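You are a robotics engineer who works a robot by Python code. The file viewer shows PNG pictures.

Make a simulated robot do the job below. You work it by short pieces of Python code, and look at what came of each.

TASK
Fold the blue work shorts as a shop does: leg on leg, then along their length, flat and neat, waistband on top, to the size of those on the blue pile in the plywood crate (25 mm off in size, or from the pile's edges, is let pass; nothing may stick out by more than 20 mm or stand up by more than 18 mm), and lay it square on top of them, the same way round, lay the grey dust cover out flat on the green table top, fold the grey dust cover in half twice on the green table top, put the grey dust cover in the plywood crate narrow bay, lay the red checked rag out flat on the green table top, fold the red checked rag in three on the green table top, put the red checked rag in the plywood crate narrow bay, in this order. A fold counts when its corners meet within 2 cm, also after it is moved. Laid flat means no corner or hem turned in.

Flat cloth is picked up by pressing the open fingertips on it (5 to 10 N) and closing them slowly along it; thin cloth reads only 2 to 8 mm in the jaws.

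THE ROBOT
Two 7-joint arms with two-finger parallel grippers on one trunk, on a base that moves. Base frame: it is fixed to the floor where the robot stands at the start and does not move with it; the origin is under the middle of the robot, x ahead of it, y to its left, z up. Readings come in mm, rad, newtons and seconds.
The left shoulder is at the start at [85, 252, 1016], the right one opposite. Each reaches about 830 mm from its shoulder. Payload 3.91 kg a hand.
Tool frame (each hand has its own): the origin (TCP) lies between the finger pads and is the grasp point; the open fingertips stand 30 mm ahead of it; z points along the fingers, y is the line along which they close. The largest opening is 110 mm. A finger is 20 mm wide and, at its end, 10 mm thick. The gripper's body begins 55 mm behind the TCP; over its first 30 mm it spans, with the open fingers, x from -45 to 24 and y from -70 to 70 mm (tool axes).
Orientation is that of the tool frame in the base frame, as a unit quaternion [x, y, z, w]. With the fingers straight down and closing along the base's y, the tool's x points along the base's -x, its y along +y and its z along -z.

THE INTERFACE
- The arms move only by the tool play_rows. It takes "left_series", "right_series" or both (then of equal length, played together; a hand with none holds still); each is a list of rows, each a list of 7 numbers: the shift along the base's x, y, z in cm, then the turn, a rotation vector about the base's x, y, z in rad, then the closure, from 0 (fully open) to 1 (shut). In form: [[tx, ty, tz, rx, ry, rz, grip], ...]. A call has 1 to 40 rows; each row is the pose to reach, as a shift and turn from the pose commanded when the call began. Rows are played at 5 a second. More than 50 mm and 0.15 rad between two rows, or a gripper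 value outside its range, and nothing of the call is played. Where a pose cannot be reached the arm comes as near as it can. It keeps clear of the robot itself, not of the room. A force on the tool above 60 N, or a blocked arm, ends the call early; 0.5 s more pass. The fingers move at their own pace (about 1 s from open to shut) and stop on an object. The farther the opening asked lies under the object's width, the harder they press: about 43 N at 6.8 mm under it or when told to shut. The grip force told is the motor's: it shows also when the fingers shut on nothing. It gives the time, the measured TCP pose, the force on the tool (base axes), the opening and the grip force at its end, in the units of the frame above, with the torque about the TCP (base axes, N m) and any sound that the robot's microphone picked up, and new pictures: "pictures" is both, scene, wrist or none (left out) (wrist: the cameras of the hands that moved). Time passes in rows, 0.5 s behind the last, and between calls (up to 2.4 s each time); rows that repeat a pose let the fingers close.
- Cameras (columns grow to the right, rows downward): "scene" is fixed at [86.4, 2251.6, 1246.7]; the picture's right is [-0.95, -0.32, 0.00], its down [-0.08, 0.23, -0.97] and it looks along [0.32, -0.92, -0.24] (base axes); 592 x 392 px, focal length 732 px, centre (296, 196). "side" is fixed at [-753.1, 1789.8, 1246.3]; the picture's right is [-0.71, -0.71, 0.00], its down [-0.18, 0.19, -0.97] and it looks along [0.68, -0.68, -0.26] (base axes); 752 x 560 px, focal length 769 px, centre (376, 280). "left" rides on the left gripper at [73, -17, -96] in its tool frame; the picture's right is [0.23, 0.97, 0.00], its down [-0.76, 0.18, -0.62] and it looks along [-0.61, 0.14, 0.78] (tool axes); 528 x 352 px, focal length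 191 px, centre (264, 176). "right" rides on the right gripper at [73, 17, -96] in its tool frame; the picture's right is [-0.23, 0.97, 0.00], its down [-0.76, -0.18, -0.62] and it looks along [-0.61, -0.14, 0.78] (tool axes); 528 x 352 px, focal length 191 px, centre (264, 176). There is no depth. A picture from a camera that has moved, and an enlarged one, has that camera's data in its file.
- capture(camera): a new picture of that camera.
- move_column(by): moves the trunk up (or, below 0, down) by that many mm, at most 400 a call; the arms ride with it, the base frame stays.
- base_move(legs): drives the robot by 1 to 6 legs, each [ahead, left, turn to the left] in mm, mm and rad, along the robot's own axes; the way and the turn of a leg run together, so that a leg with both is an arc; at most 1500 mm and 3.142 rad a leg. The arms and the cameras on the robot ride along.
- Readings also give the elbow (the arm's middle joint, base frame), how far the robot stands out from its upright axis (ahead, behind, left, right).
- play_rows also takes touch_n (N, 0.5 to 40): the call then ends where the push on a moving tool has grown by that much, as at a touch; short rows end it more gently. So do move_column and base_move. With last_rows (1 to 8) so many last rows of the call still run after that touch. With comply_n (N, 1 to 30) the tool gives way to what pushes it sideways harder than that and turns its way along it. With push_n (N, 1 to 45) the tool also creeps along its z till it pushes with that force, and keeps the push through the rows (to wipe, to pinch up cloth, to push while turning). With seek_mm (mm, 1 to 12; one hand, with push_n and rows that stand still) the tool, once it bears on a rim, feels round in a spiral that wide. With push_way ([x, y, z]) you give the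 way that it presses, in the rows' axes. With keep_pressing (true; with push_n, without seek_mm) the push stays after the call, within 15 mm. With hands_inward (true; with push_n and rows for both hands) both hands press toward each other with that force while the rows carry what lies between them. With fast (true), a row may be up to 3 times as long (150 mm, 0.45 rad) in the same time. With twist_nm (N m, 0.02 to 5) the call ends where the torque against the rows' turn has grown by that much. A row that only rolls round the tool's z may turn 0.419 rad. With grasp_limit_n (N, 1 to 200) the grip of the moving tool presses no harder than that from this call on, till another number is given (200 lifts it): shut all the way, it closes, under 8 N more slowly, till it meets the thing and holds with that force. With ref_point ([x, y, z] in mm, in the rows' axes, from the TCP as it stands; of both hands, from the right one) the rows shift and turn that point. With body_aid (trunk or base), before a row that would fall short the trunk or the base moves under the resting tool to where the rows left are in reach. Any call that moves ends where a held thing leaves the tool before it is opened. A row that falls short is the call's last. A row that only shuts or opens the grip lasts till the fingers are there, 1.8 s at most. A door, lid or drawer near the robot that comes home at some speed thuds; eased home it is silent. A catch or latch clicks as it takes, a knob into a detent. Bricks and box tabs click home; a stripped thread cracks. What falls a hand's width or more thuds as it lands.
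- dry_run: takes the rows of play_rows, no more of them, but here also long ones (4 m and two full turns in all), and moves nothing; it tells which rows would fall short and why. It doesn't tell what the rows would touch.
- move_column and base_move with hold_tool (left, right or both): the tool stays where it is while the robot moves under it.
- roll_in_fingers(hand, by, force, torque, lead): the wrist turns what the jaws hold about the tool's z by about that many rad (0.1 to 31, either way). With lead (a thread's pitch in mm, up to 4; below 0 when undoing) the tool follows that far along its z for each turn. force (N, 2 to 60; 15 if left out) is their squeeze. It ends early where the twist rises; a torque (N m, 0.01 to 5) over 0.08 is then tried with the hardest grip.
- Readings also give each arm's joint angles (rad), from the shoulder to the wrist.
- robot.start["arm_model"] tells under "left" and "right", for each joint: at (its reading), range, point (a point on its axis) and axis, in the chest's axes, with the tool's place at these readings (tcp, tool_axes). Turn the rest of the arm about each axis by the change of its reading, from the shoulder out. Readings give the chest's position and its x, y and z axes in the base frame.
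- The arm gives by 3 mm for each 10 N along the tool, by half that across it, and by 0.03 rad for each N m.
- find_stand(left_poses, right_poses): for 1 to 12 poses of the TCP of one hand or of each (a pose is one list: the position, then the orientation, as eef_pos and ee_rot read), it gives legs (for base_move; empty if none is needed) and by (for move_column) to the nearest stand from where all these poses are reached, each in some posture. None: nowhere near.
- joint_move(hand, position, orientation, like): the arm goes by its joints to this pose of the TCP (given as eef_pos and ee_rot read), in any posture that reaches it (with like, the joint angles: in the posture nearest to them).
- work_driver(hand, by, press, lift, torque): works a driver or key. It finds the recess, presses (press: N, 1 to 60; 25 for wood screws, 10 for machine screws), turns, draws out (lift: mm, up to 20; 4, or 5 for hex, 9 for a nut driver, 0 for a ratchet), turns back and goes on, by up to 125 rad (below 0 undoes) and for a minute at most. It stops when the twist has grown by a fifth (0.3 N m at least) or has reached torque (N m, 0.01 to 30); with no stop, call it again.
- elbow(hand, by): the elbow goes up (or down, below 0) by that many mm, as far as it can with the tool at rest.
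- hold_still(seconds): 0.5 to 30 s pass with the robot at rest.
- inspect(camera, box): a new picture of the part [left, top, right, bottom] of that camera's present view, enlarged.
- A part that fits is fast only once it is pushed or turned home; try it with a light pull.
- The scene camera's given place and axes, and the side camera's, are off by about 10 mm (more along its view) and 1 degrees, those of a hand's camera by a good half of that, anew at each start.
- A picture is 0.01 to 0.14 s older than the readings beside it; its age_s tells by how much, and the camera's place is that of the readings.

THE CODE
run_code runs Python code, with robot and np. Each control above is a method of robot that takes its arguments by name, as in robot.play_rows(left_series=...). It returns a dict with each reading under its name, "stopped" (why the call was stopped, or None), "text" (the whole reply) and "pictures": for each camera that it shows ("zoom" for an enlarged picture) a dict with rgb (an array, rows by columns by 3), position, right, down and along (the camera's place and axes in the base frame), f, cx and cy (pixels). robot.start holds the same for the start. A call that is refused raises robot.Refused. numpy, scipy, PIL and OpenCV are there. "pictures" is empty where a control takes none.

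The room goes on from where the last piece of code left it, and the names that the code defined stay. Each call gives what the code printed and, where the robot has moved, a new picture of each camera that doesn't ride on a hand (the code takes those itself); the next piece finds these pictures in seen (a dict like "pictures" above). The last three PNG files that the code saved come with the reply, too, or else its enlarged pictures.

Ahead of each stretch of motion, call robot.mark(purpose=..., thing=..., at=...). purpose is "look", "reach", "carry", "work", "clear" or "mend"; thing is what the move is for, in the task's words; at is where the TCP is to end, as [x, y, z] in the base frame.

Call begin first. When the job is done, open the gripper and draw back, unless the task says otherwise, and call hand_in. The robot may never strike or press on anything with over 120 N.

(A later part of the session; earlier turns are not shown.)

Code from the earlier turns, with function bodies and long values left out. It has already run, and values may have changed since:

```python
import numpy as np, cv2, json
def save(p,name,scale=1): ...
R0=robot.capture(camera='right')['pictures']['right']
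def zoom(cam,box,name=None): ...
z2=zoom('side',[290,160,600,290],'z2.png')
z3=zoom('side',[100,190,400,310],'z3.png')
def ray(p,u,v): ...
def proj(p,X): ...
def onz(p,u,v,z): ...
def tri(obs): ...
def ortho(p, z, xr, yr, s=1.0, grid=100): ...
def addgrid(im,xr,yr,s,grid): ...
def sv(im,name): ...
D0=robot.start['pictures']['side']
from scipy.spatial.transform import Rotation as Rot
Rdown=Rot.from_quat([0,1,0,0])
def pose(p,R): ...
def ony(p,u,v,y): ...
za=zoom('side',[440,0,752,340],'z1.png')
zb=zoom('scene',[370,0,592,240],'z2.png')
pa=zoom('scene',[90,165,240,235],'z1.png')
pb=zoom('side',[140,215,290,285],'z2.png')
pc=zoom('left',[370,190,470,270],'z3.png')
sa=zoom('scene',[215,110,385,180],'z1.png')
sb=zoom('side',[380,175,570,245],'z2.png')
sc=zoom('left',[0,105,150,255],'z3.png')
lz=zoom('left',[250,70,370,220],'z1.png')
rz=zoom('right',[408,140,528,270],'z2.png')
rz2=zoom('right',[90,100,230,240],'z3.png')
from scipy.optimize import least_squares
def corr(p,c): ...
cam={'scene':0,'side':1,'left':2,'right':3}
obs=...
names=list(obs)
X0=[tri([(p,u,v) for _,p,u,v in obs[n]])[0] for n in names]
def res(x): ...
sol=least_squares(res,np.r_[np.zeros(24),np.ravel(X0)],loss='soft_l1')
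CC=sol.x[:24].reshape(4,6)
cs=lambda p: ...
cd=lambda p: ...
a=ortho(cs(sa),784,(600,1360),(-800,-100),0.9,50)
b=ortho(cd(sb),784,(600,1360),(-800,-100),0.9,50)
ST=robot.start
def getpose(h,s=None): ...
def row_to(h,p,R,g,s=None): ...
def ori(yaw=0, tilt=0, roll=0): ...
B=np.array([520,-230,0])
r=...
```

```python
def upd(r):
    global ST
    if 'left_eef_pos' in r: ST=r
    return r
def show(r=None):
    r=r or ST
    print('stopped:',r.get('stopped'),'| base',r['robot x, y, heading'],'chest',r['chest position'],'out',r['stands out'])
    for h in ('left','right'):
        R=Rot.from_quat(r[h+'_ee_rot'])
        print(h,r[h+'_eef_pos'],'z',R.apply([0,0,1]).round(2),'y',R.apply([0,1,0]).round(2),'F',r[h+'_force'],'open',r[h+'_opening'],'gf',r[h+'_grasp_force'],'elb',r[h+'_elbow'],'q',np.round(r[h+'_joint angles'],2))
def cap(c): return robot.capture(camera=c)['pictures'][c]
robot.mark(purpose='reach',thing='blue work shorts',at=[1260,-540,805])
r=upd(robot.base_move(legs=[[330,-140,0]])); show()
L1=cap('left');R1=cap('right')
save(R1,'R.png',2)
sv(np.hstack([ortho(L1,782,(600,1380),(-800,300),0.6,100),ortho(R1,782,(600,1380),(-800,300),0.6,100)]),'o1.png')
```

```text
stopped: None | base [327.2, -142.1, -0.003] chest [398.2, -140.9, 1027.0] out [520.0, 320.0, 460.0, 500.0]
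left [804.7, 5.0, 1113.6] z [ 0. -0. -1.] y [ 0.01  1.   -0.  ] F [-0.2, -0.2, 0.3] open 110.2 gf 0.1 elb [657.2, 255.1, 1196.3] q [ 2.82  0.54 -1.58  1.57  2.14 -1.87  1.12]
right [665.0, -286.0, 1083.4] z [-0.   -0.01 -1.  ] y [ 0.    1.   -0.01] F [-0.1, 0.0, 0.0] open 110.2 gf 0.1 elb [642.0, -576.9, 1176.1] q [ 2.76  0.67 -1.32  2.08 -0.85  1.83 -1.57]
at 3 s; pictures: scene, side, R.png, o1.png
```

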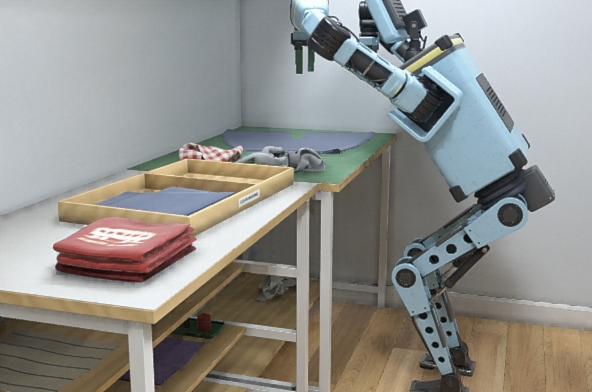

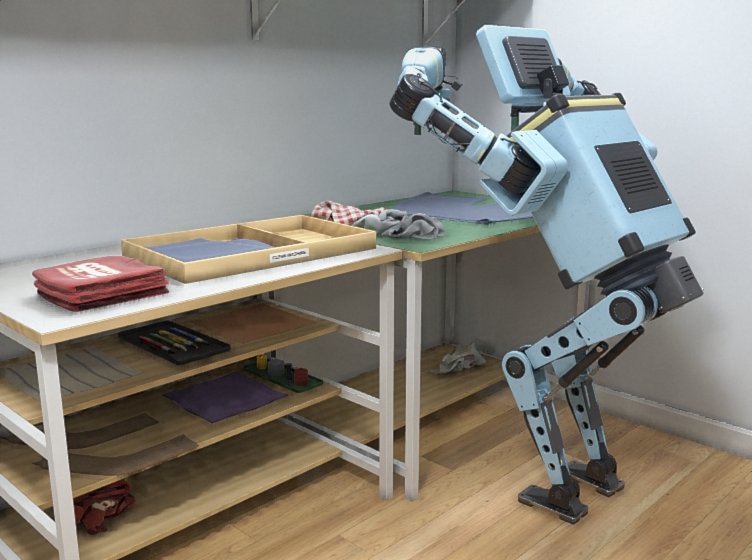

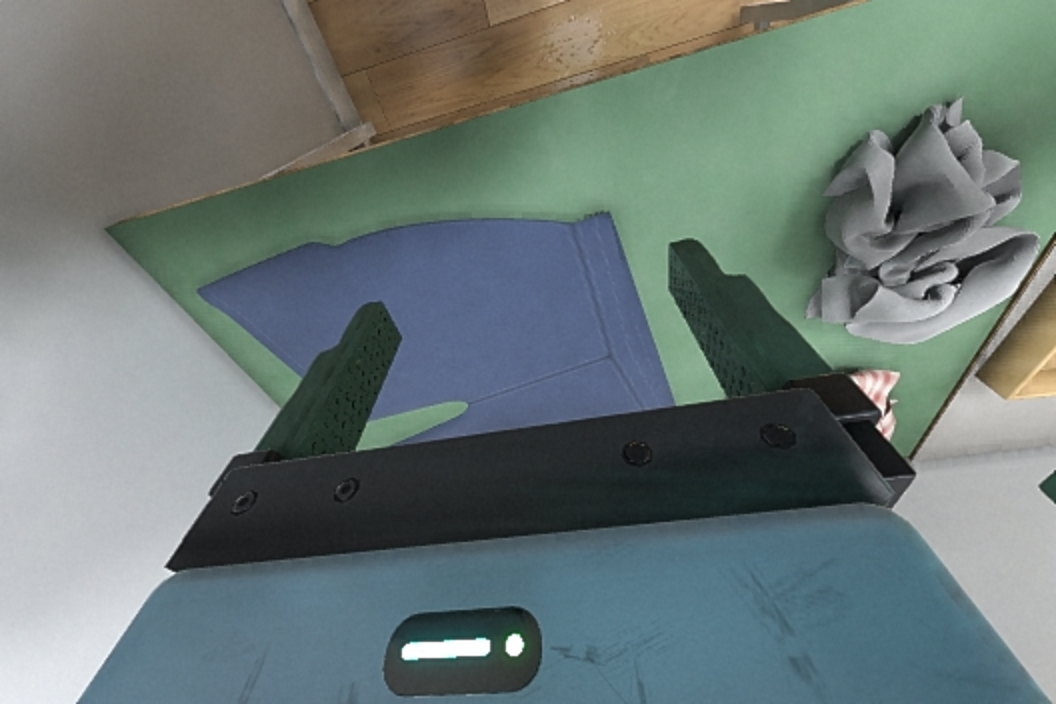

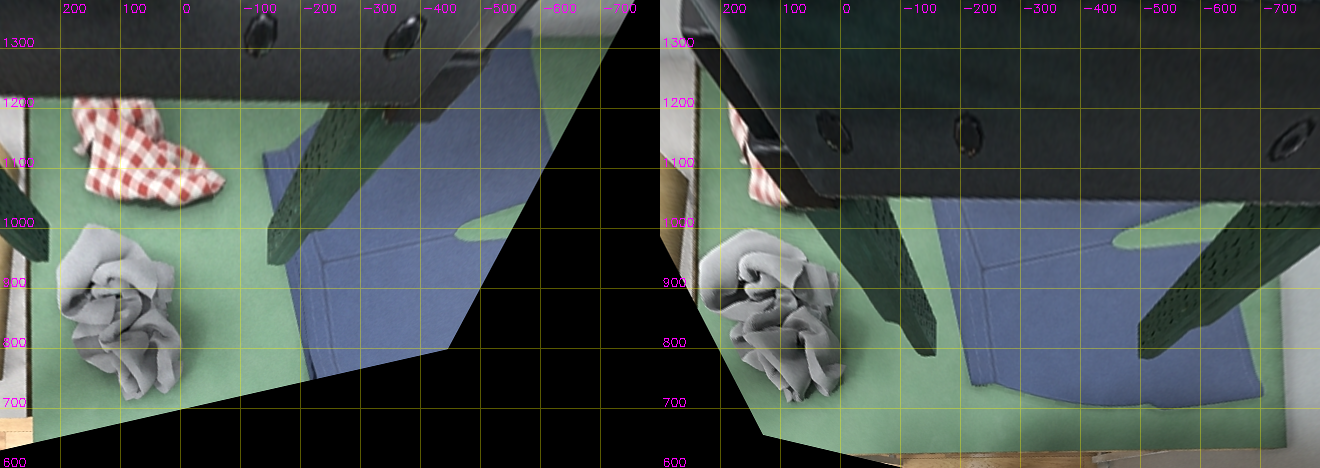

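```python
R1z=zoom('right',[80,70,350,250],'z1.png')
R1g=zoom('right',[380,30,528,200],'z2.png')
L1z=zoom('left',[0,60,270,240])
L1g=zoom('left',[220,0,440,200])
c=zoom('scene',[340,60,540,260],'z3.png')
for uv in [(200,140),(240,200),(300,265)]: print(ony(cs(c),*uv,-142+150))
```

```text
[516.11   8.   904.78]
[447.94   8.   811.62]
[347.677   8.    712.683]
at 3 s; pictures: z1.png, z2.png, z3.png
```

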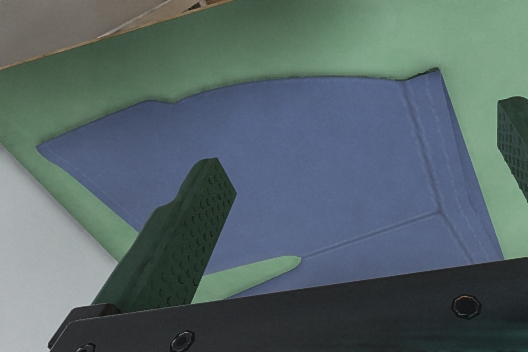

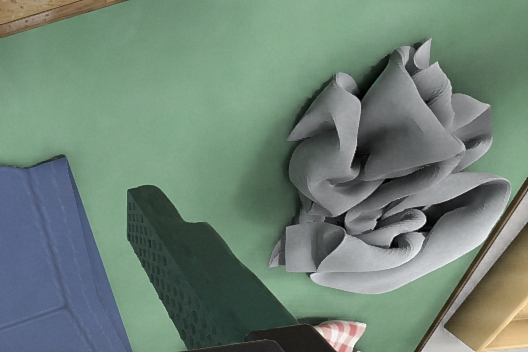

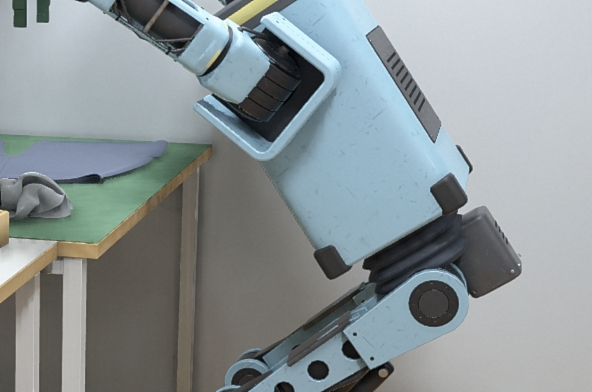

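```python
for uv in [(262,163),(290,207),(314,255),(331,280)]: print(ony(cs(c),*uv,-142+150))
print('guard',ony(cs(c),265,160,-142+300),ony(cs(c),194,108,-142+300))
print('crotch',tri([(R1z,301,260),(cs(sa),283,176),(cd(sb),367,265),(sc,103,221)]))
print('seam/waist',onz(R1z,440,213,784),'crotch',onz(R1z,301,260,784))
print('near waist',onz(R1z,439,69,790),'near hem',onz(R1z,37,148,790),tri([(R1z,37,148),(cs(sa),555,151)]))
print('far hem',tri([(cs(sa),48,140),(cd(sb),188,209)]))
print('table near right', onz(R1,105/2,230/2,778))
sv(np.hstack([ortho(L1z,784,(600,1380),(-800,-50),0.85,50),ortho(R1z,784,(600,1380),(-800,-50),0.85,50)]),'o1.png')
```

```text
[415.718   8.    873.397]
[368.269   8.    805.611]
[326.622   8.    730.737]
[297.851   8.    692.195]
guard [390.206 158.    903.077] [498.908 158.    975.047]
crotch (array([ 980.4, -451.5,  784.4]), [3.0, 2.9, 4.7, 1.4])
seam/waist [ 932.498 -237.467  784.   ] crotch [ 977.918 -453.299  784.   ]
near waist [ 734.73  -220.049  790.   ] near hem [ 719.118 -694.577  790.   ] (array([ 717.4, -693. ,  791.5]), [1.2, 1.2])
far hem (array([1320.4, -578.9,  788.9]), [0.2, 0.2])
table near right [ 636.512 -748.868  778.   ]
at 3 s; pictures: o1.png
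```

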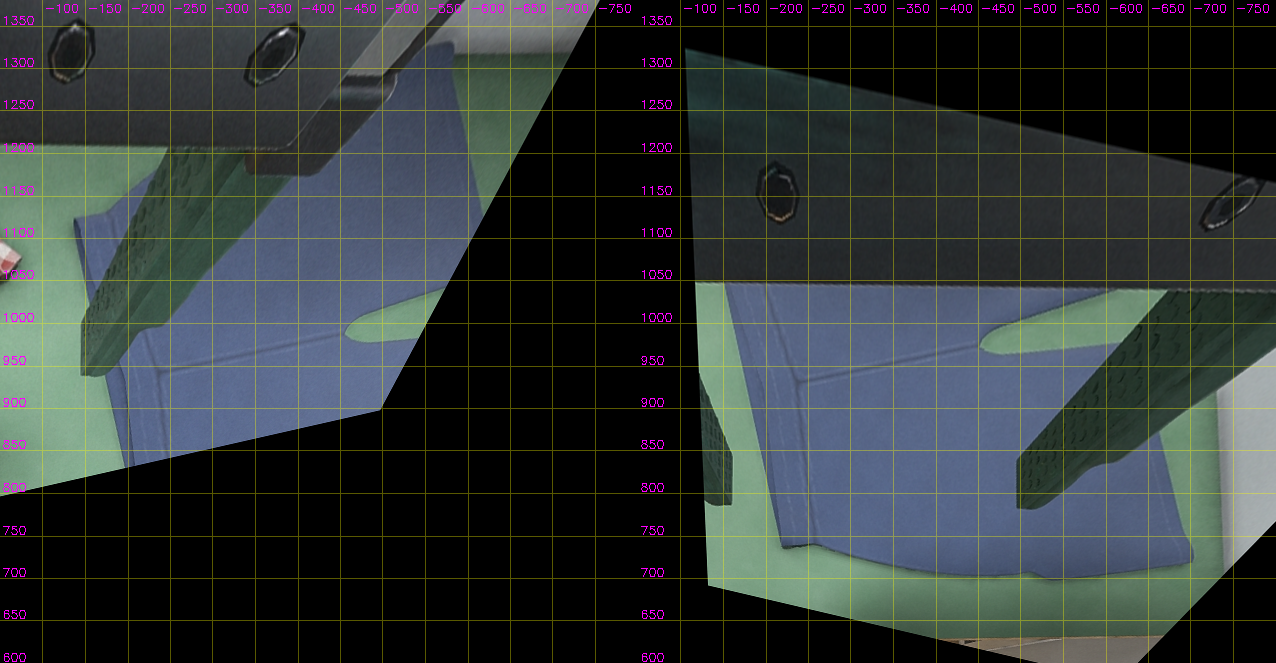

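```python
from scipy.spatial.transform import Slerp
from scipy.interpolate import PchipInterpolator
GR={'left':0.0,'right':0.0}
def g_of(mm): return float(np.clip(1-mm/110.0,0,1))
def build(paths,step=40,astep=0.12,nmin=2,ease=True,n=None):
    # paths: hand -> list of (pos,Rot or None,grip or None); same number of waypoints per hand
    W={}
    for h,w in paths.items():
        p0,R0_=getpose(h); P=[p0];Rs=[R0_];G=[GR[h]]
        for (p,R,g) in w:
            P.append(np.array(p,float) if p is not None else P[-1]);Rs.append(R if R is not None else Rs[-1]);G.append(g if g is not None else G[-1])
        W[h]=(np.array(P),Rot.concatenate(Rs),np.array(G))
    m=len(next(iter(W.values()))[0])
    seg=np.zeros(m-1)
    for h,(P,Rs,G) in W.items():
        d=np.linalg.norm(np.diff(P,axis=0),axis=1)/step
        a=(Rs[1:]*Rs[:-1].inv()).magnitude()/astep
        seg=np.maximum(seg,np.maximum(d,a))
    seg=np.maximum(seg,0.3); T=np.r_[0,np.cumsum(seg)]
    N=n or max(nmin,int(np.ceil(T[-1]*(1.15 if ease else 1))))
    while True:
        s=np.arange(1,N+1)/N
        if ease: s=0.6*s+0.4*(0.5-0.5*np.cos(np.pi*s))
        t=np.clip(s*T[-1],0,T[-1]); out={}; ok=True
        for h,(P,Rs,G) in W.items():
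            Pi=PchipInterpolator(T,P)(t) if m>2 else P[0]+np.outer(t/T[-1],P[1]-P[0])
            Ri=Slerp(T,Rs)(t); Gi=np.interp(t,T,G)
            dd=np.linalg.norm(np.diff(np.vstack([P[0],Pi]),axis=0),axis=1).max()
            Ra=Rot.concatenate([Rs[0],Ri]); aa=(Ra[1:]*Ra[:-1].inv()).magnitude().max()
            if dd>49 or aa>0.147: ok=False
            rv=(Ri*Rs[0].inv()).as_rotvec()
            out[h+'_series']=[[*map(float,(Pi[i]-P[0])/10),*map(float,rv[i]),float(Gi[i])] for i in range(N)]
        if ok: return out
        N+=1
def play(rows,**kw):
    r=upd(robot.play_rows(**rows,**kw))
    for k,v in rows.items(): GR[k.split('_')[0]]=v[-1][6]
    return r
def go(paths,step=40,astep=0.12,n=None,dry=False,check=True,ease=True,**kw):
    rows=build(paths,step,astep,n=n,ease=ease)
    N=len(next(iter(rows.values())))
    assert N<=40,N
    if dry or check:
        d=robot.dry_run(**rows)
        if dry or not d['every row is in reach']:
            print('DRY',N,d['text']); 
            if dry: return d
            raise RuntimeError('not in reach')
    r=play(rows,**kw); show(); return r
def drive_to(x,y,th,**kw):
    bx,by,bt=ST['robot x, y, heading']
    dx,dy=x-bx,y-by; dt=th-bt
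    # arc leg: body-frame twist that ends at the target
    c,s=np.cos(bt),np.sin(bt); lx,ly=c*dx+s*dy,-s*dx+c*dy
    if abs(dt)>1e-3:
        V=np.array([[np.sin(dt),-(1-np.cos(dt))],[1-np.cos(dt),np.sin(dt)]])/dt
        lx,ly=np.linalg.solve(V,[lx,ly])
    r=upd(robot.base_move(legs=[[float(lx),float(ly),float(dt)]],**kw)); show(); return r
drive_to(535,-215,0)
L2=cap('left');R2=cap('right')
L2z=zoom('left',[0,0,300,230]);R2z=zoom('right',[60,0,380,230])
sv(np.hstack([ortho(L2z,784,(700,1400),(-800,-50),0.85,50),ortho(R2z,784,(700,1400),(-800,-50),0.85,50)]),'o1.png')
save(L2,'L.png',2)
```

```text
stopped: None | base [536.2, -212.0, -0.001] chest [603.4, -211.8, 1027.0] out [530.0, 320.0, 460.0, 500.0]
left [1009.4, -64.1, 1113.6] z [ 0. -0. -1.] y [ 0.  1. -0.] F [-0.2, -0.4, 0.1] open 110.2 gf 0.1 elb [861.1, 185.0, 1196.2] q [ 2.82  0.54 -1.58  1.57  2.14 -1.87  1.12]
right [870.7, -355.7, 1083.3] z [-0.   -0.01 -1.  ] y [-0.    1.   -0.01] F [-0.1, 0.0, -0.1] open 110.2 gf 0.0 elb [848.2, -646.2, 1175.9] q [ 2.76  0.67 -1.32  2.08 -0.85  1.83 -1.57]
at 5 s; pictures: scene, side, o1.png, L.png
```

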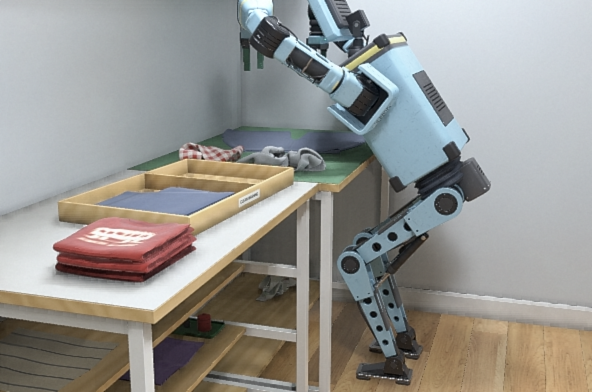

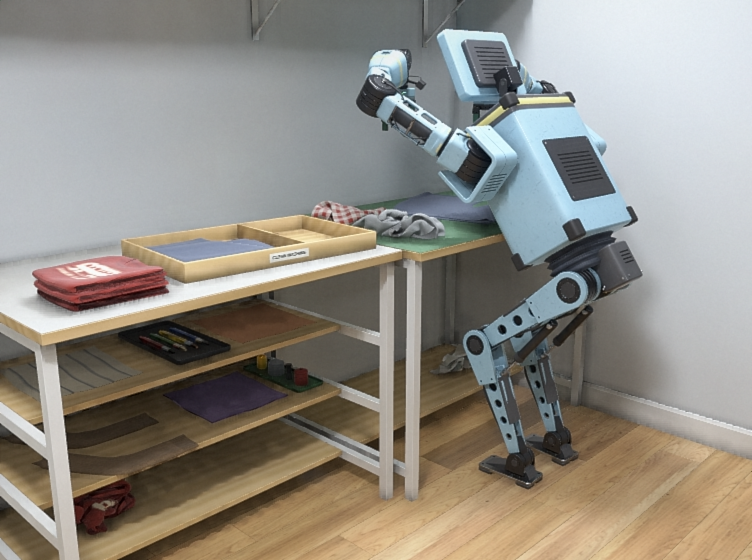

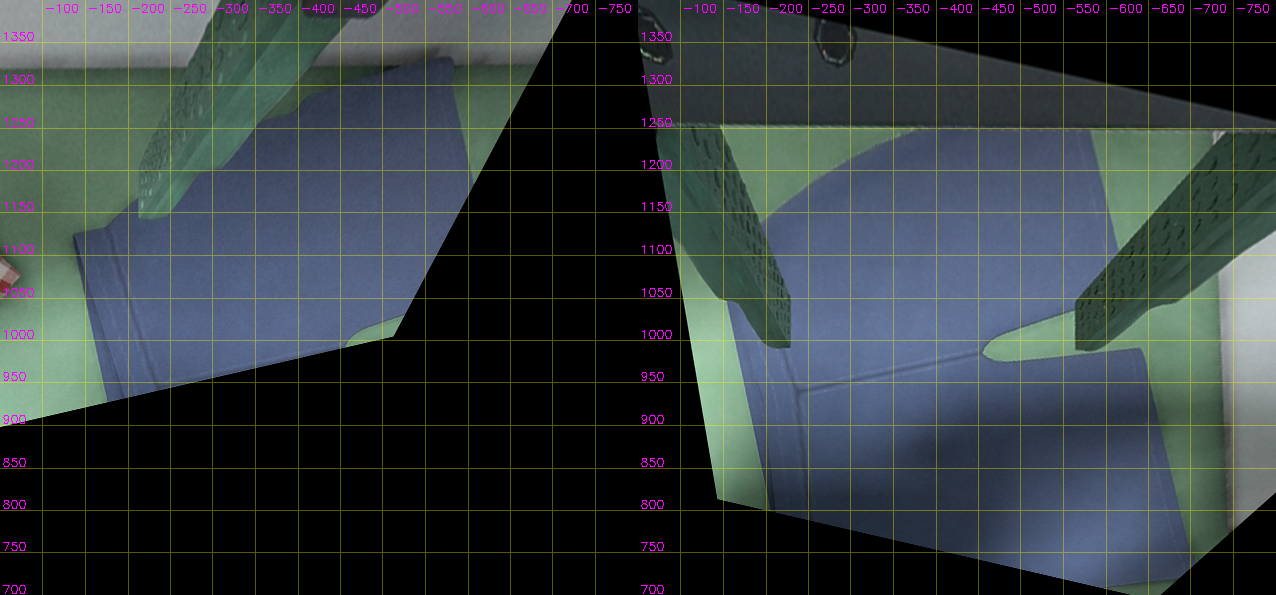

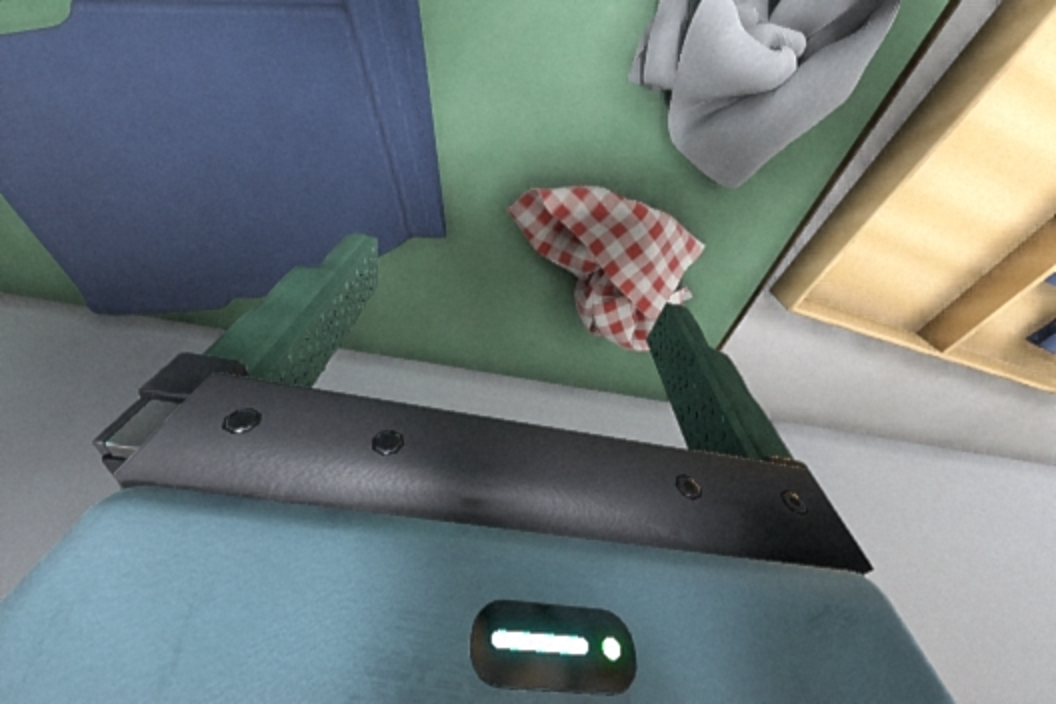

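```python
ZT=778.0
def tcp(tip,R): return np.array(tip,float)-30*R.apply([0,0,1])
def tip(h,s=None):
    p,R=getpose(h,s); return p+30*R.apply([0,0,1])
O=np.array([929.,-178.]); U=np.array([0.197,-0.980]); U/=np.linalg.norm(U); Nn=np.array([-U[1],U[0]])
def sh(u,n,z): return np.r_[O+u*U+n*Nn,z]
ya=np.arctan2(Nn[1],Nn[0]); print(ya,Nn)
RL=ori(ya-np.pi/2); RR=ori(ya,0.4)
pl=sh(22,187,ZT+50); pr=sh(405,288,ZT+50); print(pl,pr)
paths={'left':[(tcp(pl,RL),RL,g_of(44))],'right':[(tcp(pr,RR),RR,g_of(40))]}
go(paths,dry=True)
paths2={'left':[(tcp(pl-[0,0,50],RL),RL,g_of(44))],'right':[(tcp(pr-[0,0,50],RR),RR,g_of(40))]}
go(paths2,dry=True)
```

```text
0.19837652873278575 [0.98  0.197]
[1116.668 -162.715  828.   ] [1291.168 -518.299  828.   ]
DRY 15 every row is in reach
DRY 15 every row is in reach
at 5 s; pictures: scene, side
```

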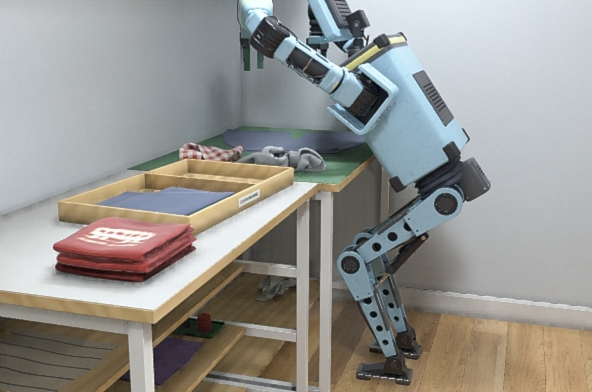

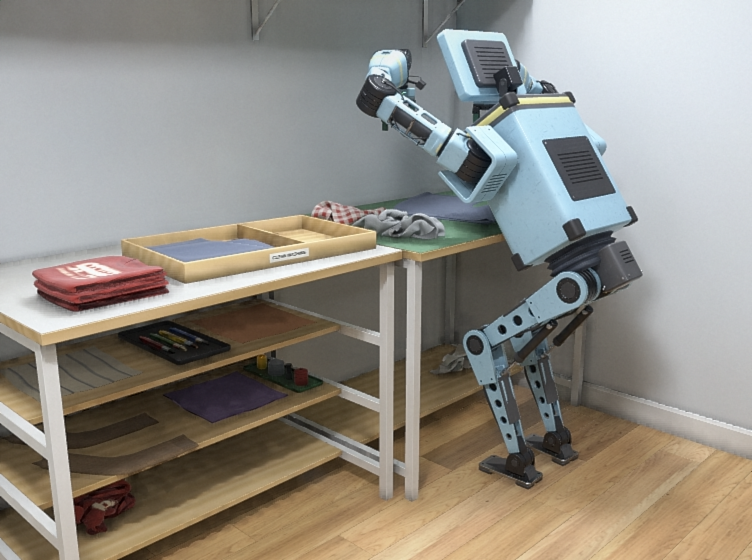

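```python
pr=sh(405,288,ZT)-55*RR.apply([0,0,1])
r=go({'left':[(tcp(pl,RL),RL,g_of(44))],'right':[(tcp(pr,RR),RR,g_of(40))]})
def mark_pts(p,pts,scale=2,col=(255,0,0)):
    im=cv2.resize(p['rgb'],None,fx=scale,fy=scale,interpolation=cv2.INTER_CUBIC)
    for P in pts:
        u,v=proj(p,P)*scale
        if np.isfinite(u) and abs(u)<1e4 and abs(v)<1e4: cv2.drawMarker(im,(int(u),int(v)),col,cv2.MARKER_CROSS,10,1)
    return im
def fingers(h,z=None):
    p,R=getpose(h); t=tip(h); o=ST[h+'_opening']/2; out=[]
    for s in (-1,1):
        for dx in (-10,10):
            P=t+R.apply([dx,s*o,0])
            if z is not None:
                d=R.apply([0,0,1]); P=P+d*(z-t[2])/d[2]
            out.append(P)
    return out
L3=cap('left');R3=cap('right')
sv(mark_pts(L3,fingers('left')+fingers('left',ZT+4)),'L.png'); sv(mark_pts(R3,fingers('right')+fingers('right',ZT+4)),'R.png')
```

```text
DRY 14 every row is in reach
Traceback (most recent call last):
  File "code18", line 3, in <module>
    r=go({'left':[(tcp(pl,RL),RL,g_of(44))],'right':[(tcp(pr,RR),RR,g_of(40))]})
  File "code16", line 49, in go
    raise RuntimeError('not in reach')
RuntimeError: not in reach
at 5 s; pictures: scene, side
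```

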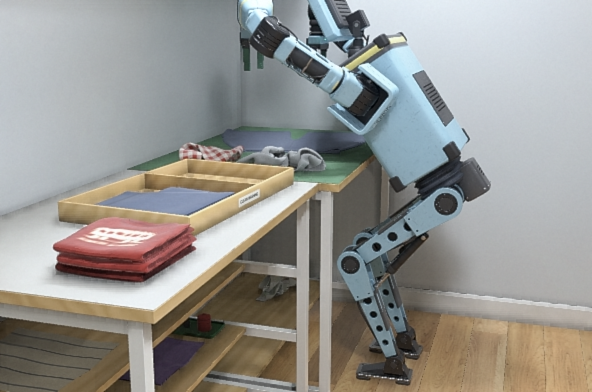

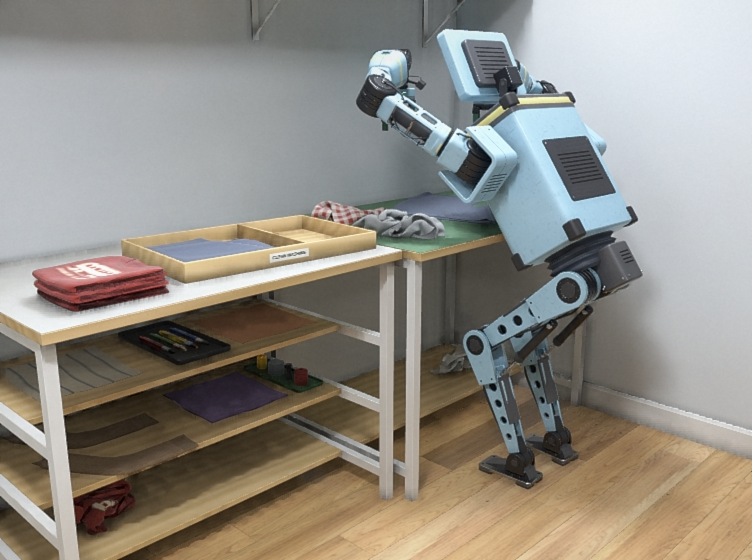

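```python
def go(paths,step=40,astep=0.12,n=None,dry=False,check=True,ease=True,**kw):
    rows=build(paths,step,astep,n=n,ease=ease)
    N=len(next(iter(rows.values())))
    assert N<=40,N
    if dry or check:
        d=robot.dry_run(**rows); ok='fall short' not in d['text']
        if dry or not ok:
            print('DRY',N,d['text'])
            if dry: return ok
            raise RuntimeError('not in reach')
    r=play(rows,**kw); show(); return r
def mark_pts(p,pts,scale=2,col=(255,0,0)):
    im=cv2.resize(p['rgb'],None,fx=scale,fy=scale,interpolation=cv2.INTER_CUBIC)
    for P in pts:
        u,v=proj(p,P)*scale
        if np.isfinite(u) and abs(u)<1e4 and abs(v)<1e4: cv2.drawMarker(im,(int(u),int(v)),col,cv2.MARKER_CROSS,10,1)
    return im
def fingers(h,z=None):
    p,R=getpose(h); t=tip(h); o=ST[h+'_opening']/2; out=[]
    for s in (-1,1):
        for dx in (-10,10):
            P=t+R.apply([dx,s*o,0])
            if z is not None:
                d=R.apply([0,0,1]); P=P+d*(z-t[2])/d[2]
            out.append(P)
    return out
r=go({'left':[(tcp(pl,RL),RL,g_of(44))],'right':[(tcp(pr,RR),RR,g_of(40))]})
L3=cap('left');R3=cap('right')
sv(mark_pts(L3,fingers('left')+fingers('left',ZT+4)),'L.png'); sv(mark_pts(R3,fingers('right')+fingers('right',ZT+4)),'R.png')
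```

```text
stopped: None | base [536.6, -212.1, -0.001] chest [603.3, -211.3, 1026.4] out [750.0, 320.0, 380.0, 500.0]
left [1116.1, -162.5, 858.4] z [-0. -0. -1.] y [ 0.98  0.2  -0.  ] F [-0.6, -0.6, 0.3] open 43.9 gf 0.0 elb [946.9, 94.8, 1052.9] q [ 2.3   0.26 -1.66  1.35  1.7  -1.54 -0.28]
right [1258.5, -525.0, 856.1] z [ 0.38  0.08 -0.92] y [-0.19  0.98  0.  ] F [0.2, 0.2, -0.1] open 40.0 gf 0.0 elb [896.9, -649.1, 1017.9] q [ 2.19  0.68 -1.53  1.14 -1.69  1.23 -2.86]
at 8 s; pictures: scene, side, L.png, R.png
```

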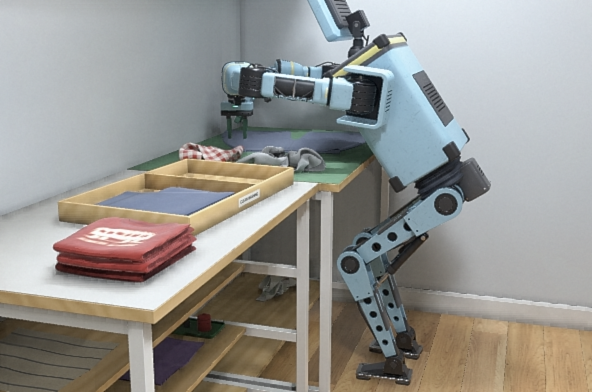

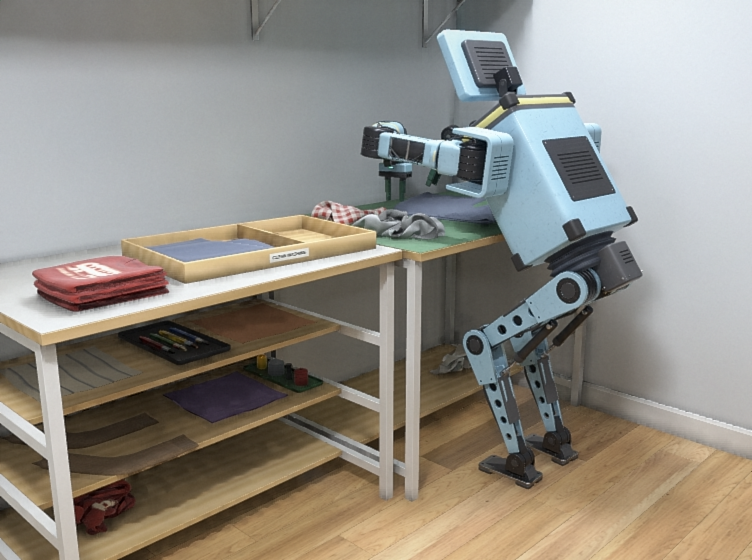

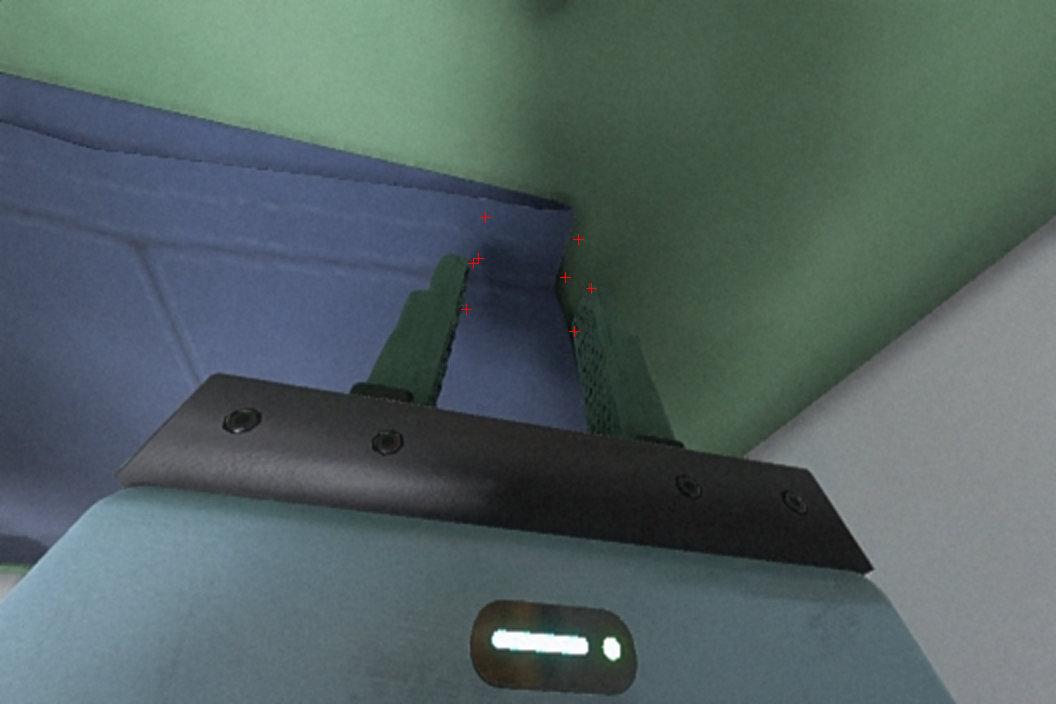

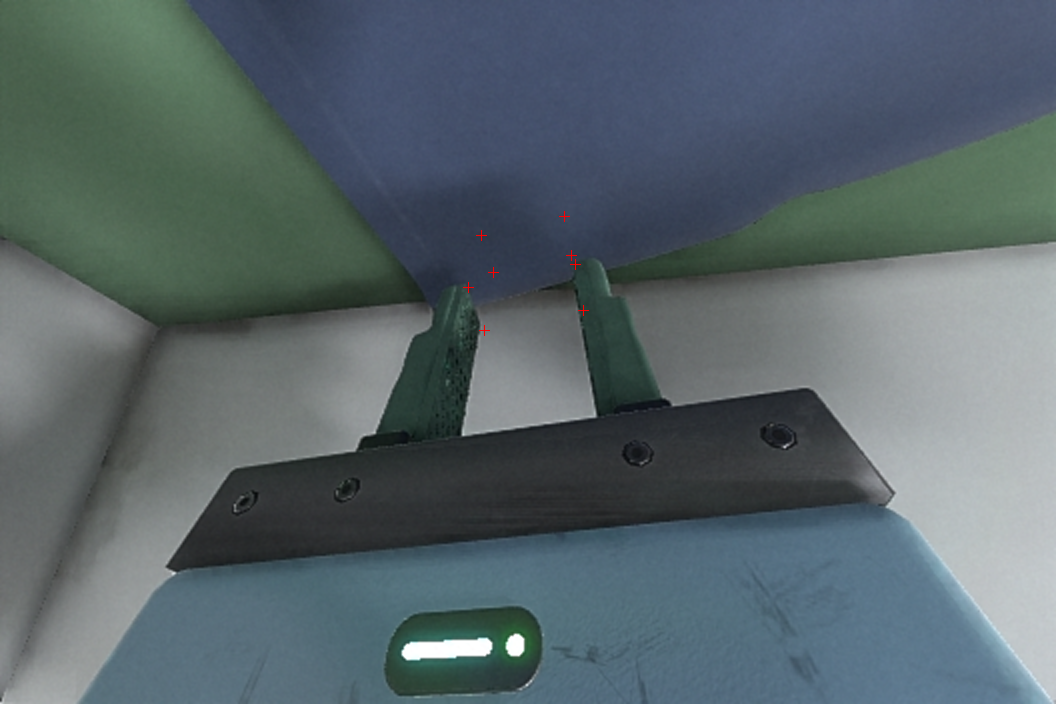

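```python
pl=sh(22,189,ZT+12); pr=sh(405,290,ZT+4)-11*RR.apply([0,0,1])
r=go({'left':[(tcp(pl,RL),RL,None)],'right':[(tcp(pr,RR),RR,None)]},step=20)
def still(hs,n): return {h+'_series':[[0,0,0,0,0,0,GR[h]]]*n for h in hs}
r=play(still(['left','right'],5),push_n=7); show(); print(r['text'][:600])
print(tip('left'),tip('right'))
L4=cap('left');R4=cap('right'); save(L4,'L.png',2); save(R4,'R.png',2)
```

```text
stopped: None | base [536.6, -212.1, -0.001] chest [603.5, -211.6, 1027.3] out [770.0, 320.0, 380.0, 480.0]
left [1118.5, -162.1, 819.5] z [ 0.01  0.   -1.  ] y [0.98 0.19 0.01] F [0.1, -0.5, 0.3] open 43.9 gf 0.1 elb [949.0, 95.1, 1035.0] q [ 2.25  0.25 -1.7   1.35  1.66 -1.48 -0.29]
right [1277.3, -520.6, 820.1] z [ 0.38  0.08 -0.92] y [-0.2   0.98 -0.  ] F [0.2, -0.1, -0.2] open 40.0 gf 0.1 elb [910.1, -627.8, 1002.2] q [ 2.13  0.6  -1.53  1.01 -1.7   1.16 -2.92]
stopped: None | base [536.5, -212.1, -0.001] chest [602.2, -211.5, 1027.4] out [770.0, 320.0, 380.0, 470.0]
left [1118.4, -162.1, 816.9] z [ 0. -0. -1.] y [0.98 0.19 0.  ] F [1.1, 0.4, 5.7] open 43.9 gf 0.0 elb [948.9, 94.1, 1032.9] q [ 2.24  0.25 -1.7   1.34  1.65 -1.47 -0.29]
right [1281.6, -519.7, 811.3] z [ 0.38  0.08 -0.92] y [-0.2   0.98 -0.  ] F [-2.4, -1.6, 5.6] open 40.0 gf 0.0 elb [912.9, -621.1, 997.1] q [ 2.11  0.58 -1.53  0.96 -1.7   1.14 -2.94]
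clock: 10.2
left_eef_pos: [1118.4, -162.1, 816.9]
left_ee_rot: [0.635, 0.772, 0.001, 0.002]
left_force: [1.1, 0.4, 5.7]
left_mean force: [0.25, 0.24, 4.49]
left_moment: [0.02, 0.07, -0.01]
left_opening: 43.9
left_grasp_force: 0.0
left_joint angles: [2.243, 0.253, -1.7, 1.344, 1.653, -1.473, -0.291]
left_elbow: [948.9, 94.1, 1032.9]
right_eef_pos: [1281.6, -519.7, 811.3]
right_ee_rot: [-0.099, 0.975, 0.019, 0.199]
right_force: [-2.4, -1.6, 5.6]
right_mean force: [-0.4, -0.63, 1.26]
right_moment: [-0.03, 0.07, 0.02]
right_opening: 40.0
right_grasp_force: 0.0
right_joint angles: [2.11, 0.581, -1.
[1118.531 -162.13   786.9  ] [1293.124 -517.407  783.697]
at 10 s; pictures: scene, side, L.png, R.png
```

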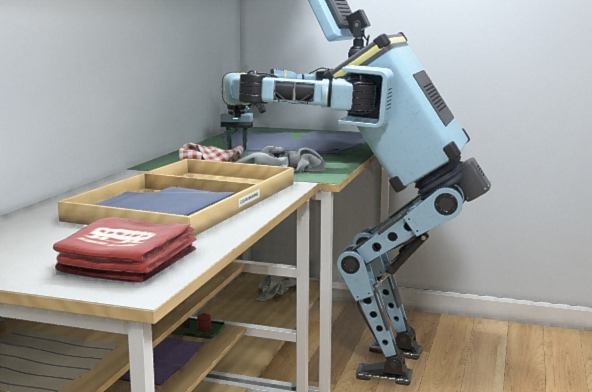

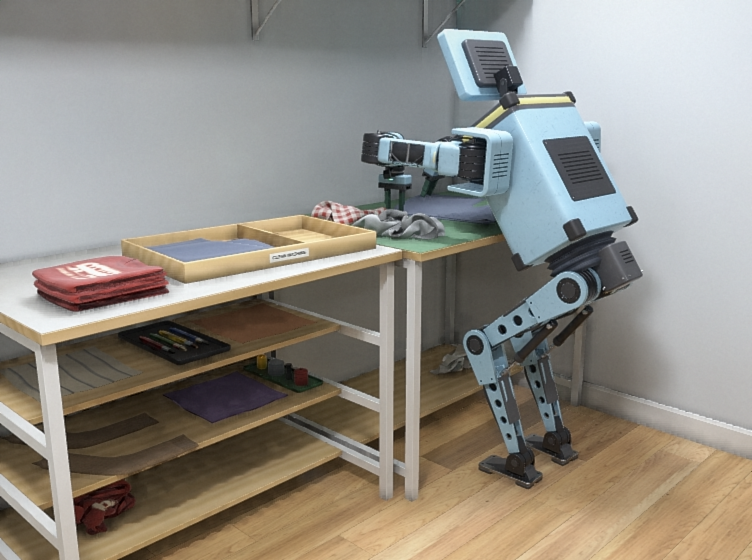

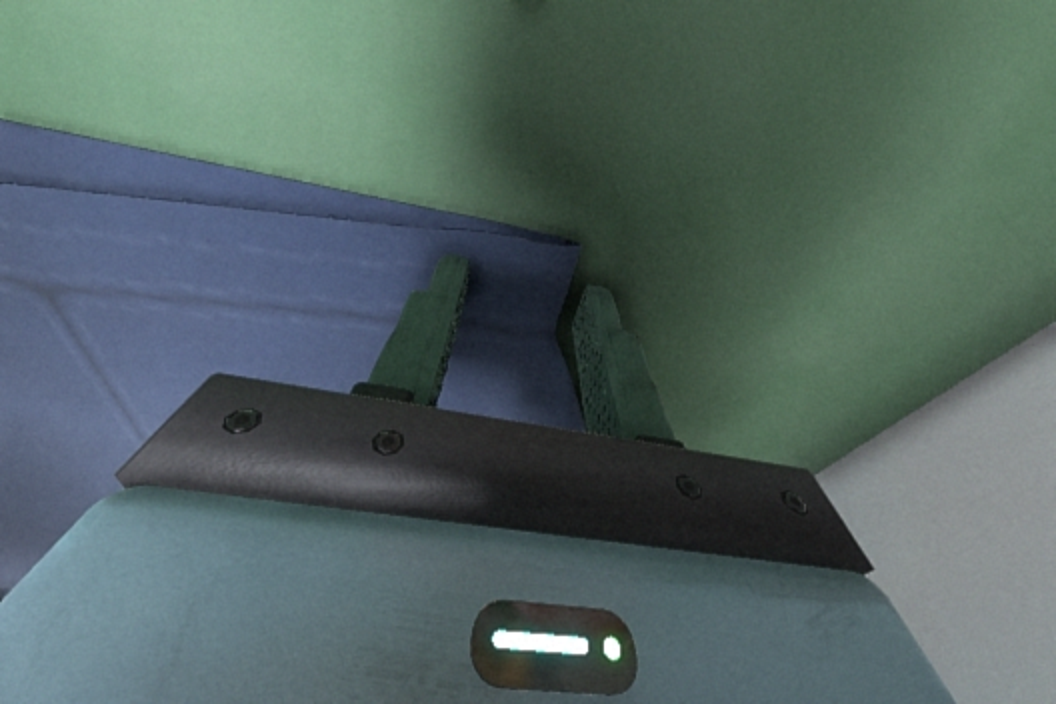

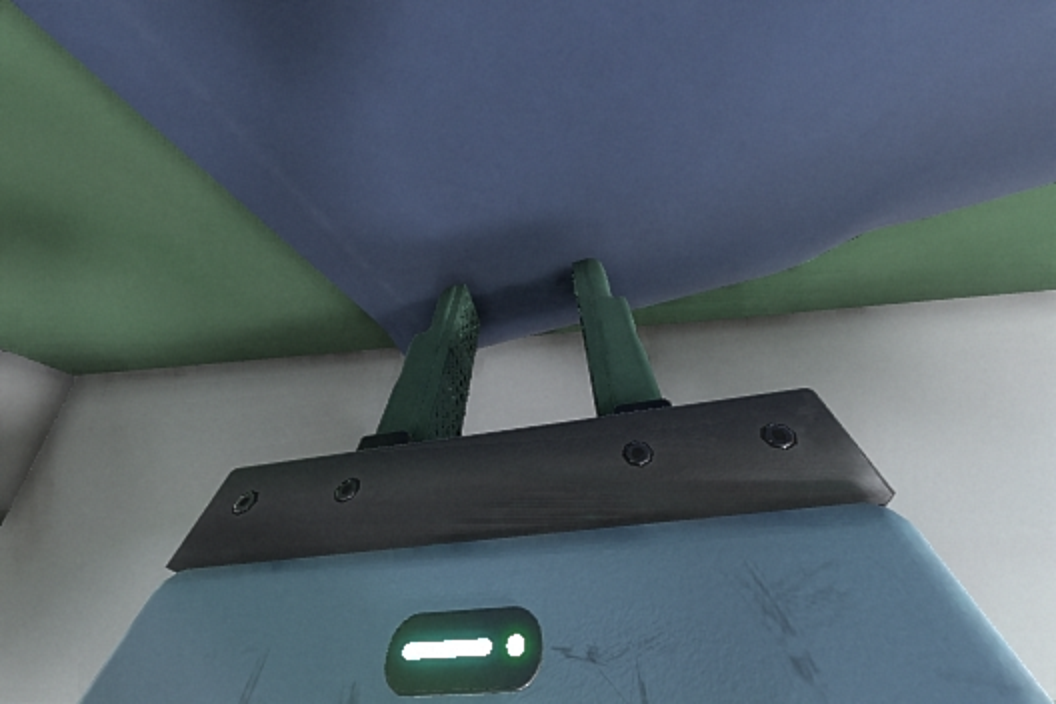

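```python
def pinch(spec,push=7,nclose=8,pre=1,post=2,**kw):
    # spec: hand -> shift vector (mm) during closing
    rows={}
    for h,d in spec.items():
        g0=GR[h]; d=np.array(d,float); L=[[0,0,0,0,0,0,g0]]*pre
        for i in range(1,nclose+1):
            f=i/nclose; L=L+[[*map(float,d*f/10),0,0,0,float(g0+(1-g0)*f)]]
        L=L+[L[-1]]*post
        rows[h+'_series']=L
    r=play(rows,push_n=push,**kw); show(); return r
r=pinch({'left':np.r_[-Nn*17,0],'right':np.r_[-U*15,0]})
L4=cap('left');R4=cap('right'); save(L4,'L.png',2); save(R4,'R.png',2)
```

```text
stopped: None | base [536.6, -212.2, -0.001] chest [602.7, -211.8, 1027.3] out [770.0, 320.0, 380.0, 470.0]
left [1104.3, -166.7, 816.8] z [ 0.01 -0.   -1.  ] y [0.98 0.2  0.01] F [5.0, -1.6, 6.7] open 5.8 gf 6.6 elb [948.3, 99.9, 1033.9] q [ 2.24  0.27 -1.7   1.42  1.64 -1.47 -0.23]
right [1280.3, -506.3, 811.2] z [ 0.39  0.07 -0.92] y [-0.2   0.98 -0.01] F [0.5, -3.5, 7.9] open 2.5 gf 6.3 elb [914.9, -618.1, 996.9] q [ 2.11  0.57 -1.54  0.99 -1.72  1.15 -2.9 ]
at 13 s; pictures: scene, side, L.png, R.png
```

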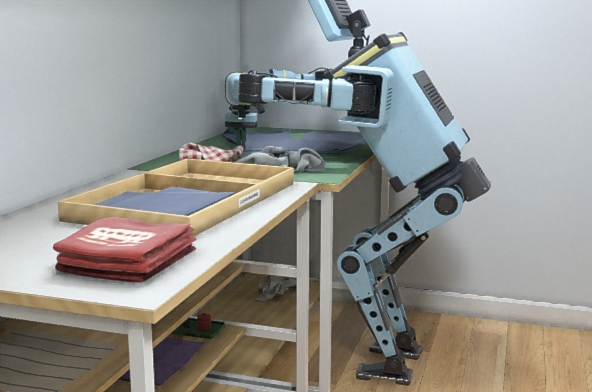

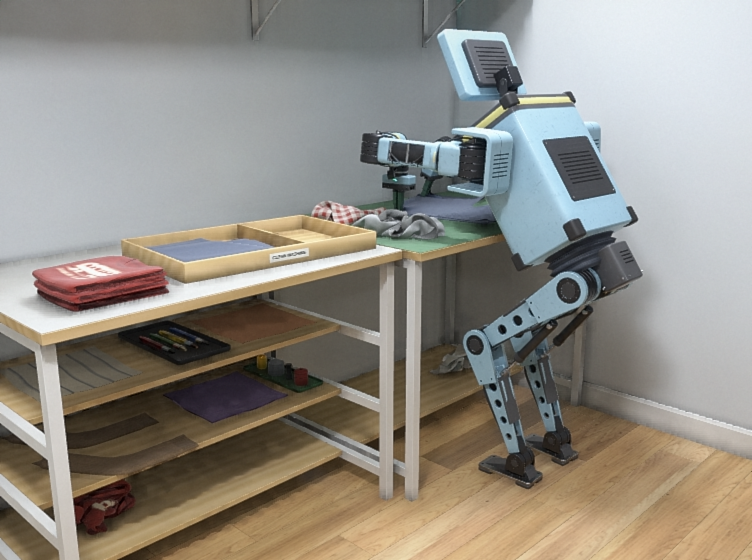

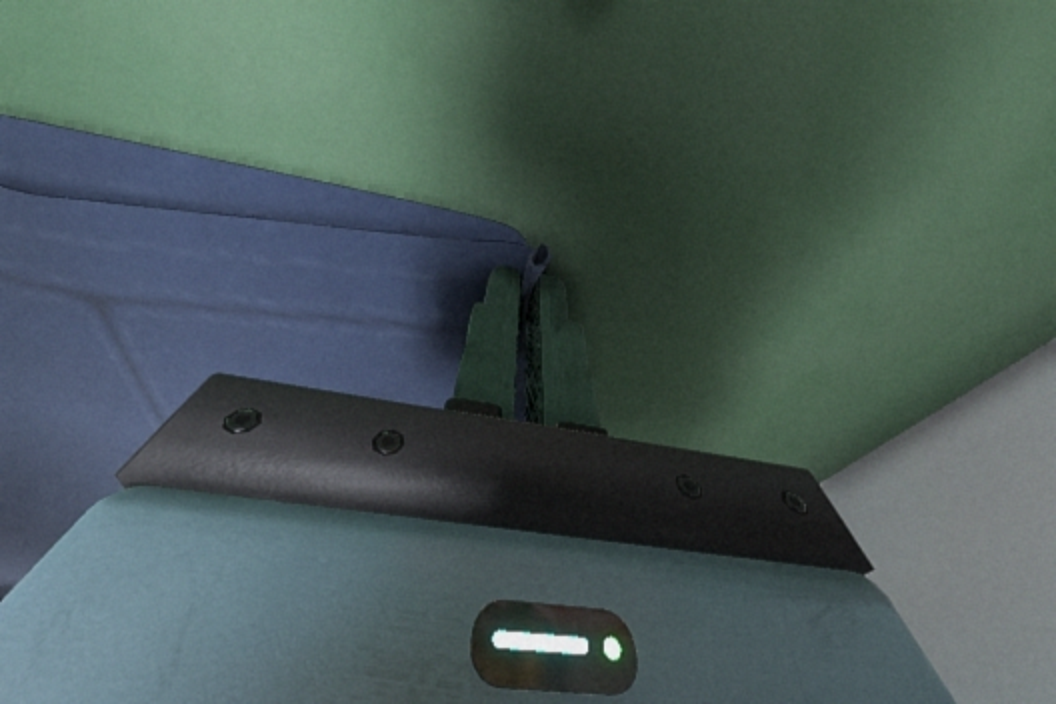

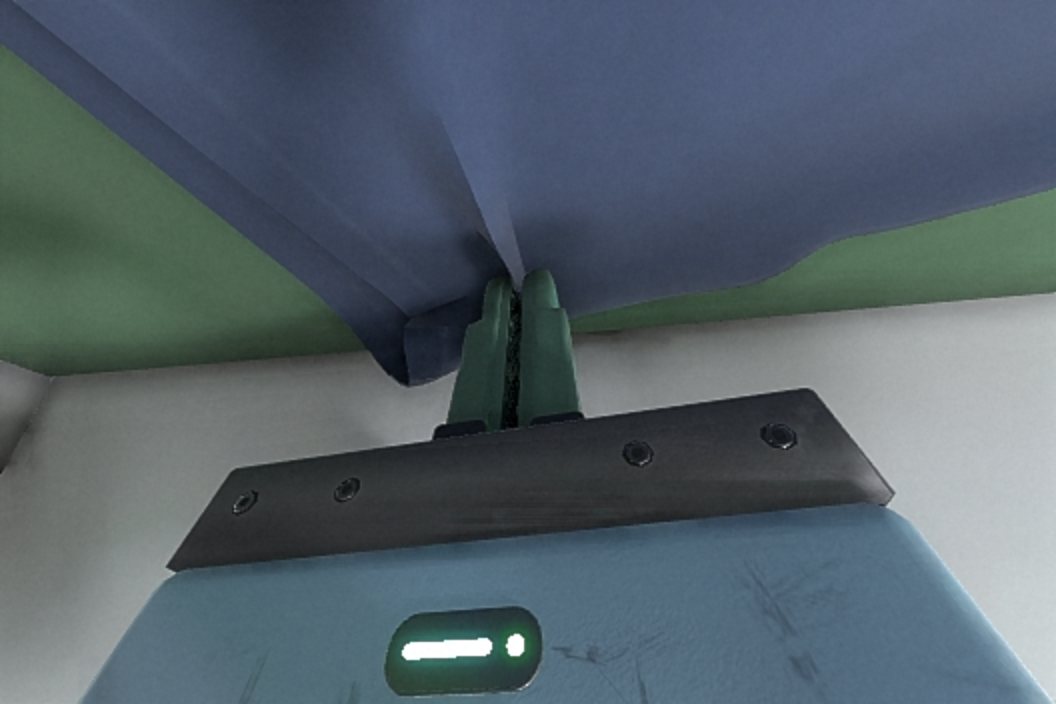

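```python
def un(P): d=np.array(P[:2])-O; return np.array([d@U,d@Nn])
uL,nL=un(tip('left')); uR,nR=un(tip('right')); print(uL,nL,uR,nR)
nR0=nR-5
def arcpt(u,n,th,k=0.98): return sh(u,n*np.cos(th)*k,ZT+6+n*np.sin(th)*k)
pathL=[];pathR=[]
for th,tl in ((20,0.45),(38,0.52),(56,0.6)):
    t=np.radians(th); RRi=ori(ya-0.1*th/56,tl)
    pathL.append((tcp(arcpt(uL,nL,t),RL),RL,None)); pathR.append((tcp(arcpt(uR,nR0,t),RRi),RRi,None))
robot.mark(purpose='work',thing='blue work shorts',at=list(map(float,sh(uR,-nR0,ZT+30))))
r=go({'left':pathL,'right':pathR},step=25)
L4=cap('left');R4=cap('right'); save(L4,'L.png',2); save(R4,'R.png',2)
c=zoom('scene',[190,50,400,190],'z.png')
```

```text
23.54970002365934 174.46474934961512 391.2409189069904 291.5027754324299
stopped: stopped in row 12 (right hand): the arm was blocked (forearm on something outside); the commanded pose is now the measured one | base [536.6, -212.1, -0.001] chest [603.5, -211.1, 1026.4] out [680.0, 320.0, 380.0, 560.0]
left [1051.2, -175.9, 929.4] z [-0.01 -0.   -1.  ] y [ 0.98  0.2  -0.01] F [-0.2, -1.0, -0.1] open 5.4 gf 4.2 elb [938.1, 109.1, 1091.0] q [ 2.42  0.3  -1.57  1.57  1.81 -1.64 -0.09]
right [1187.9, -521.7, 1000.9] z [ 0.51  0.07 -0.86] y [-0.12  0.99  0.  ] F [-0.1, 0.4, -1.0] open 2.5 gf 6.1 elb [848.0, -701.2, 1068.1] q [ 2.39  0.88 -1.43  1.56 -1.73  1.41 -2.58]
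at 16 s; pictures: scene, side, L.png, R.png, z.png
```

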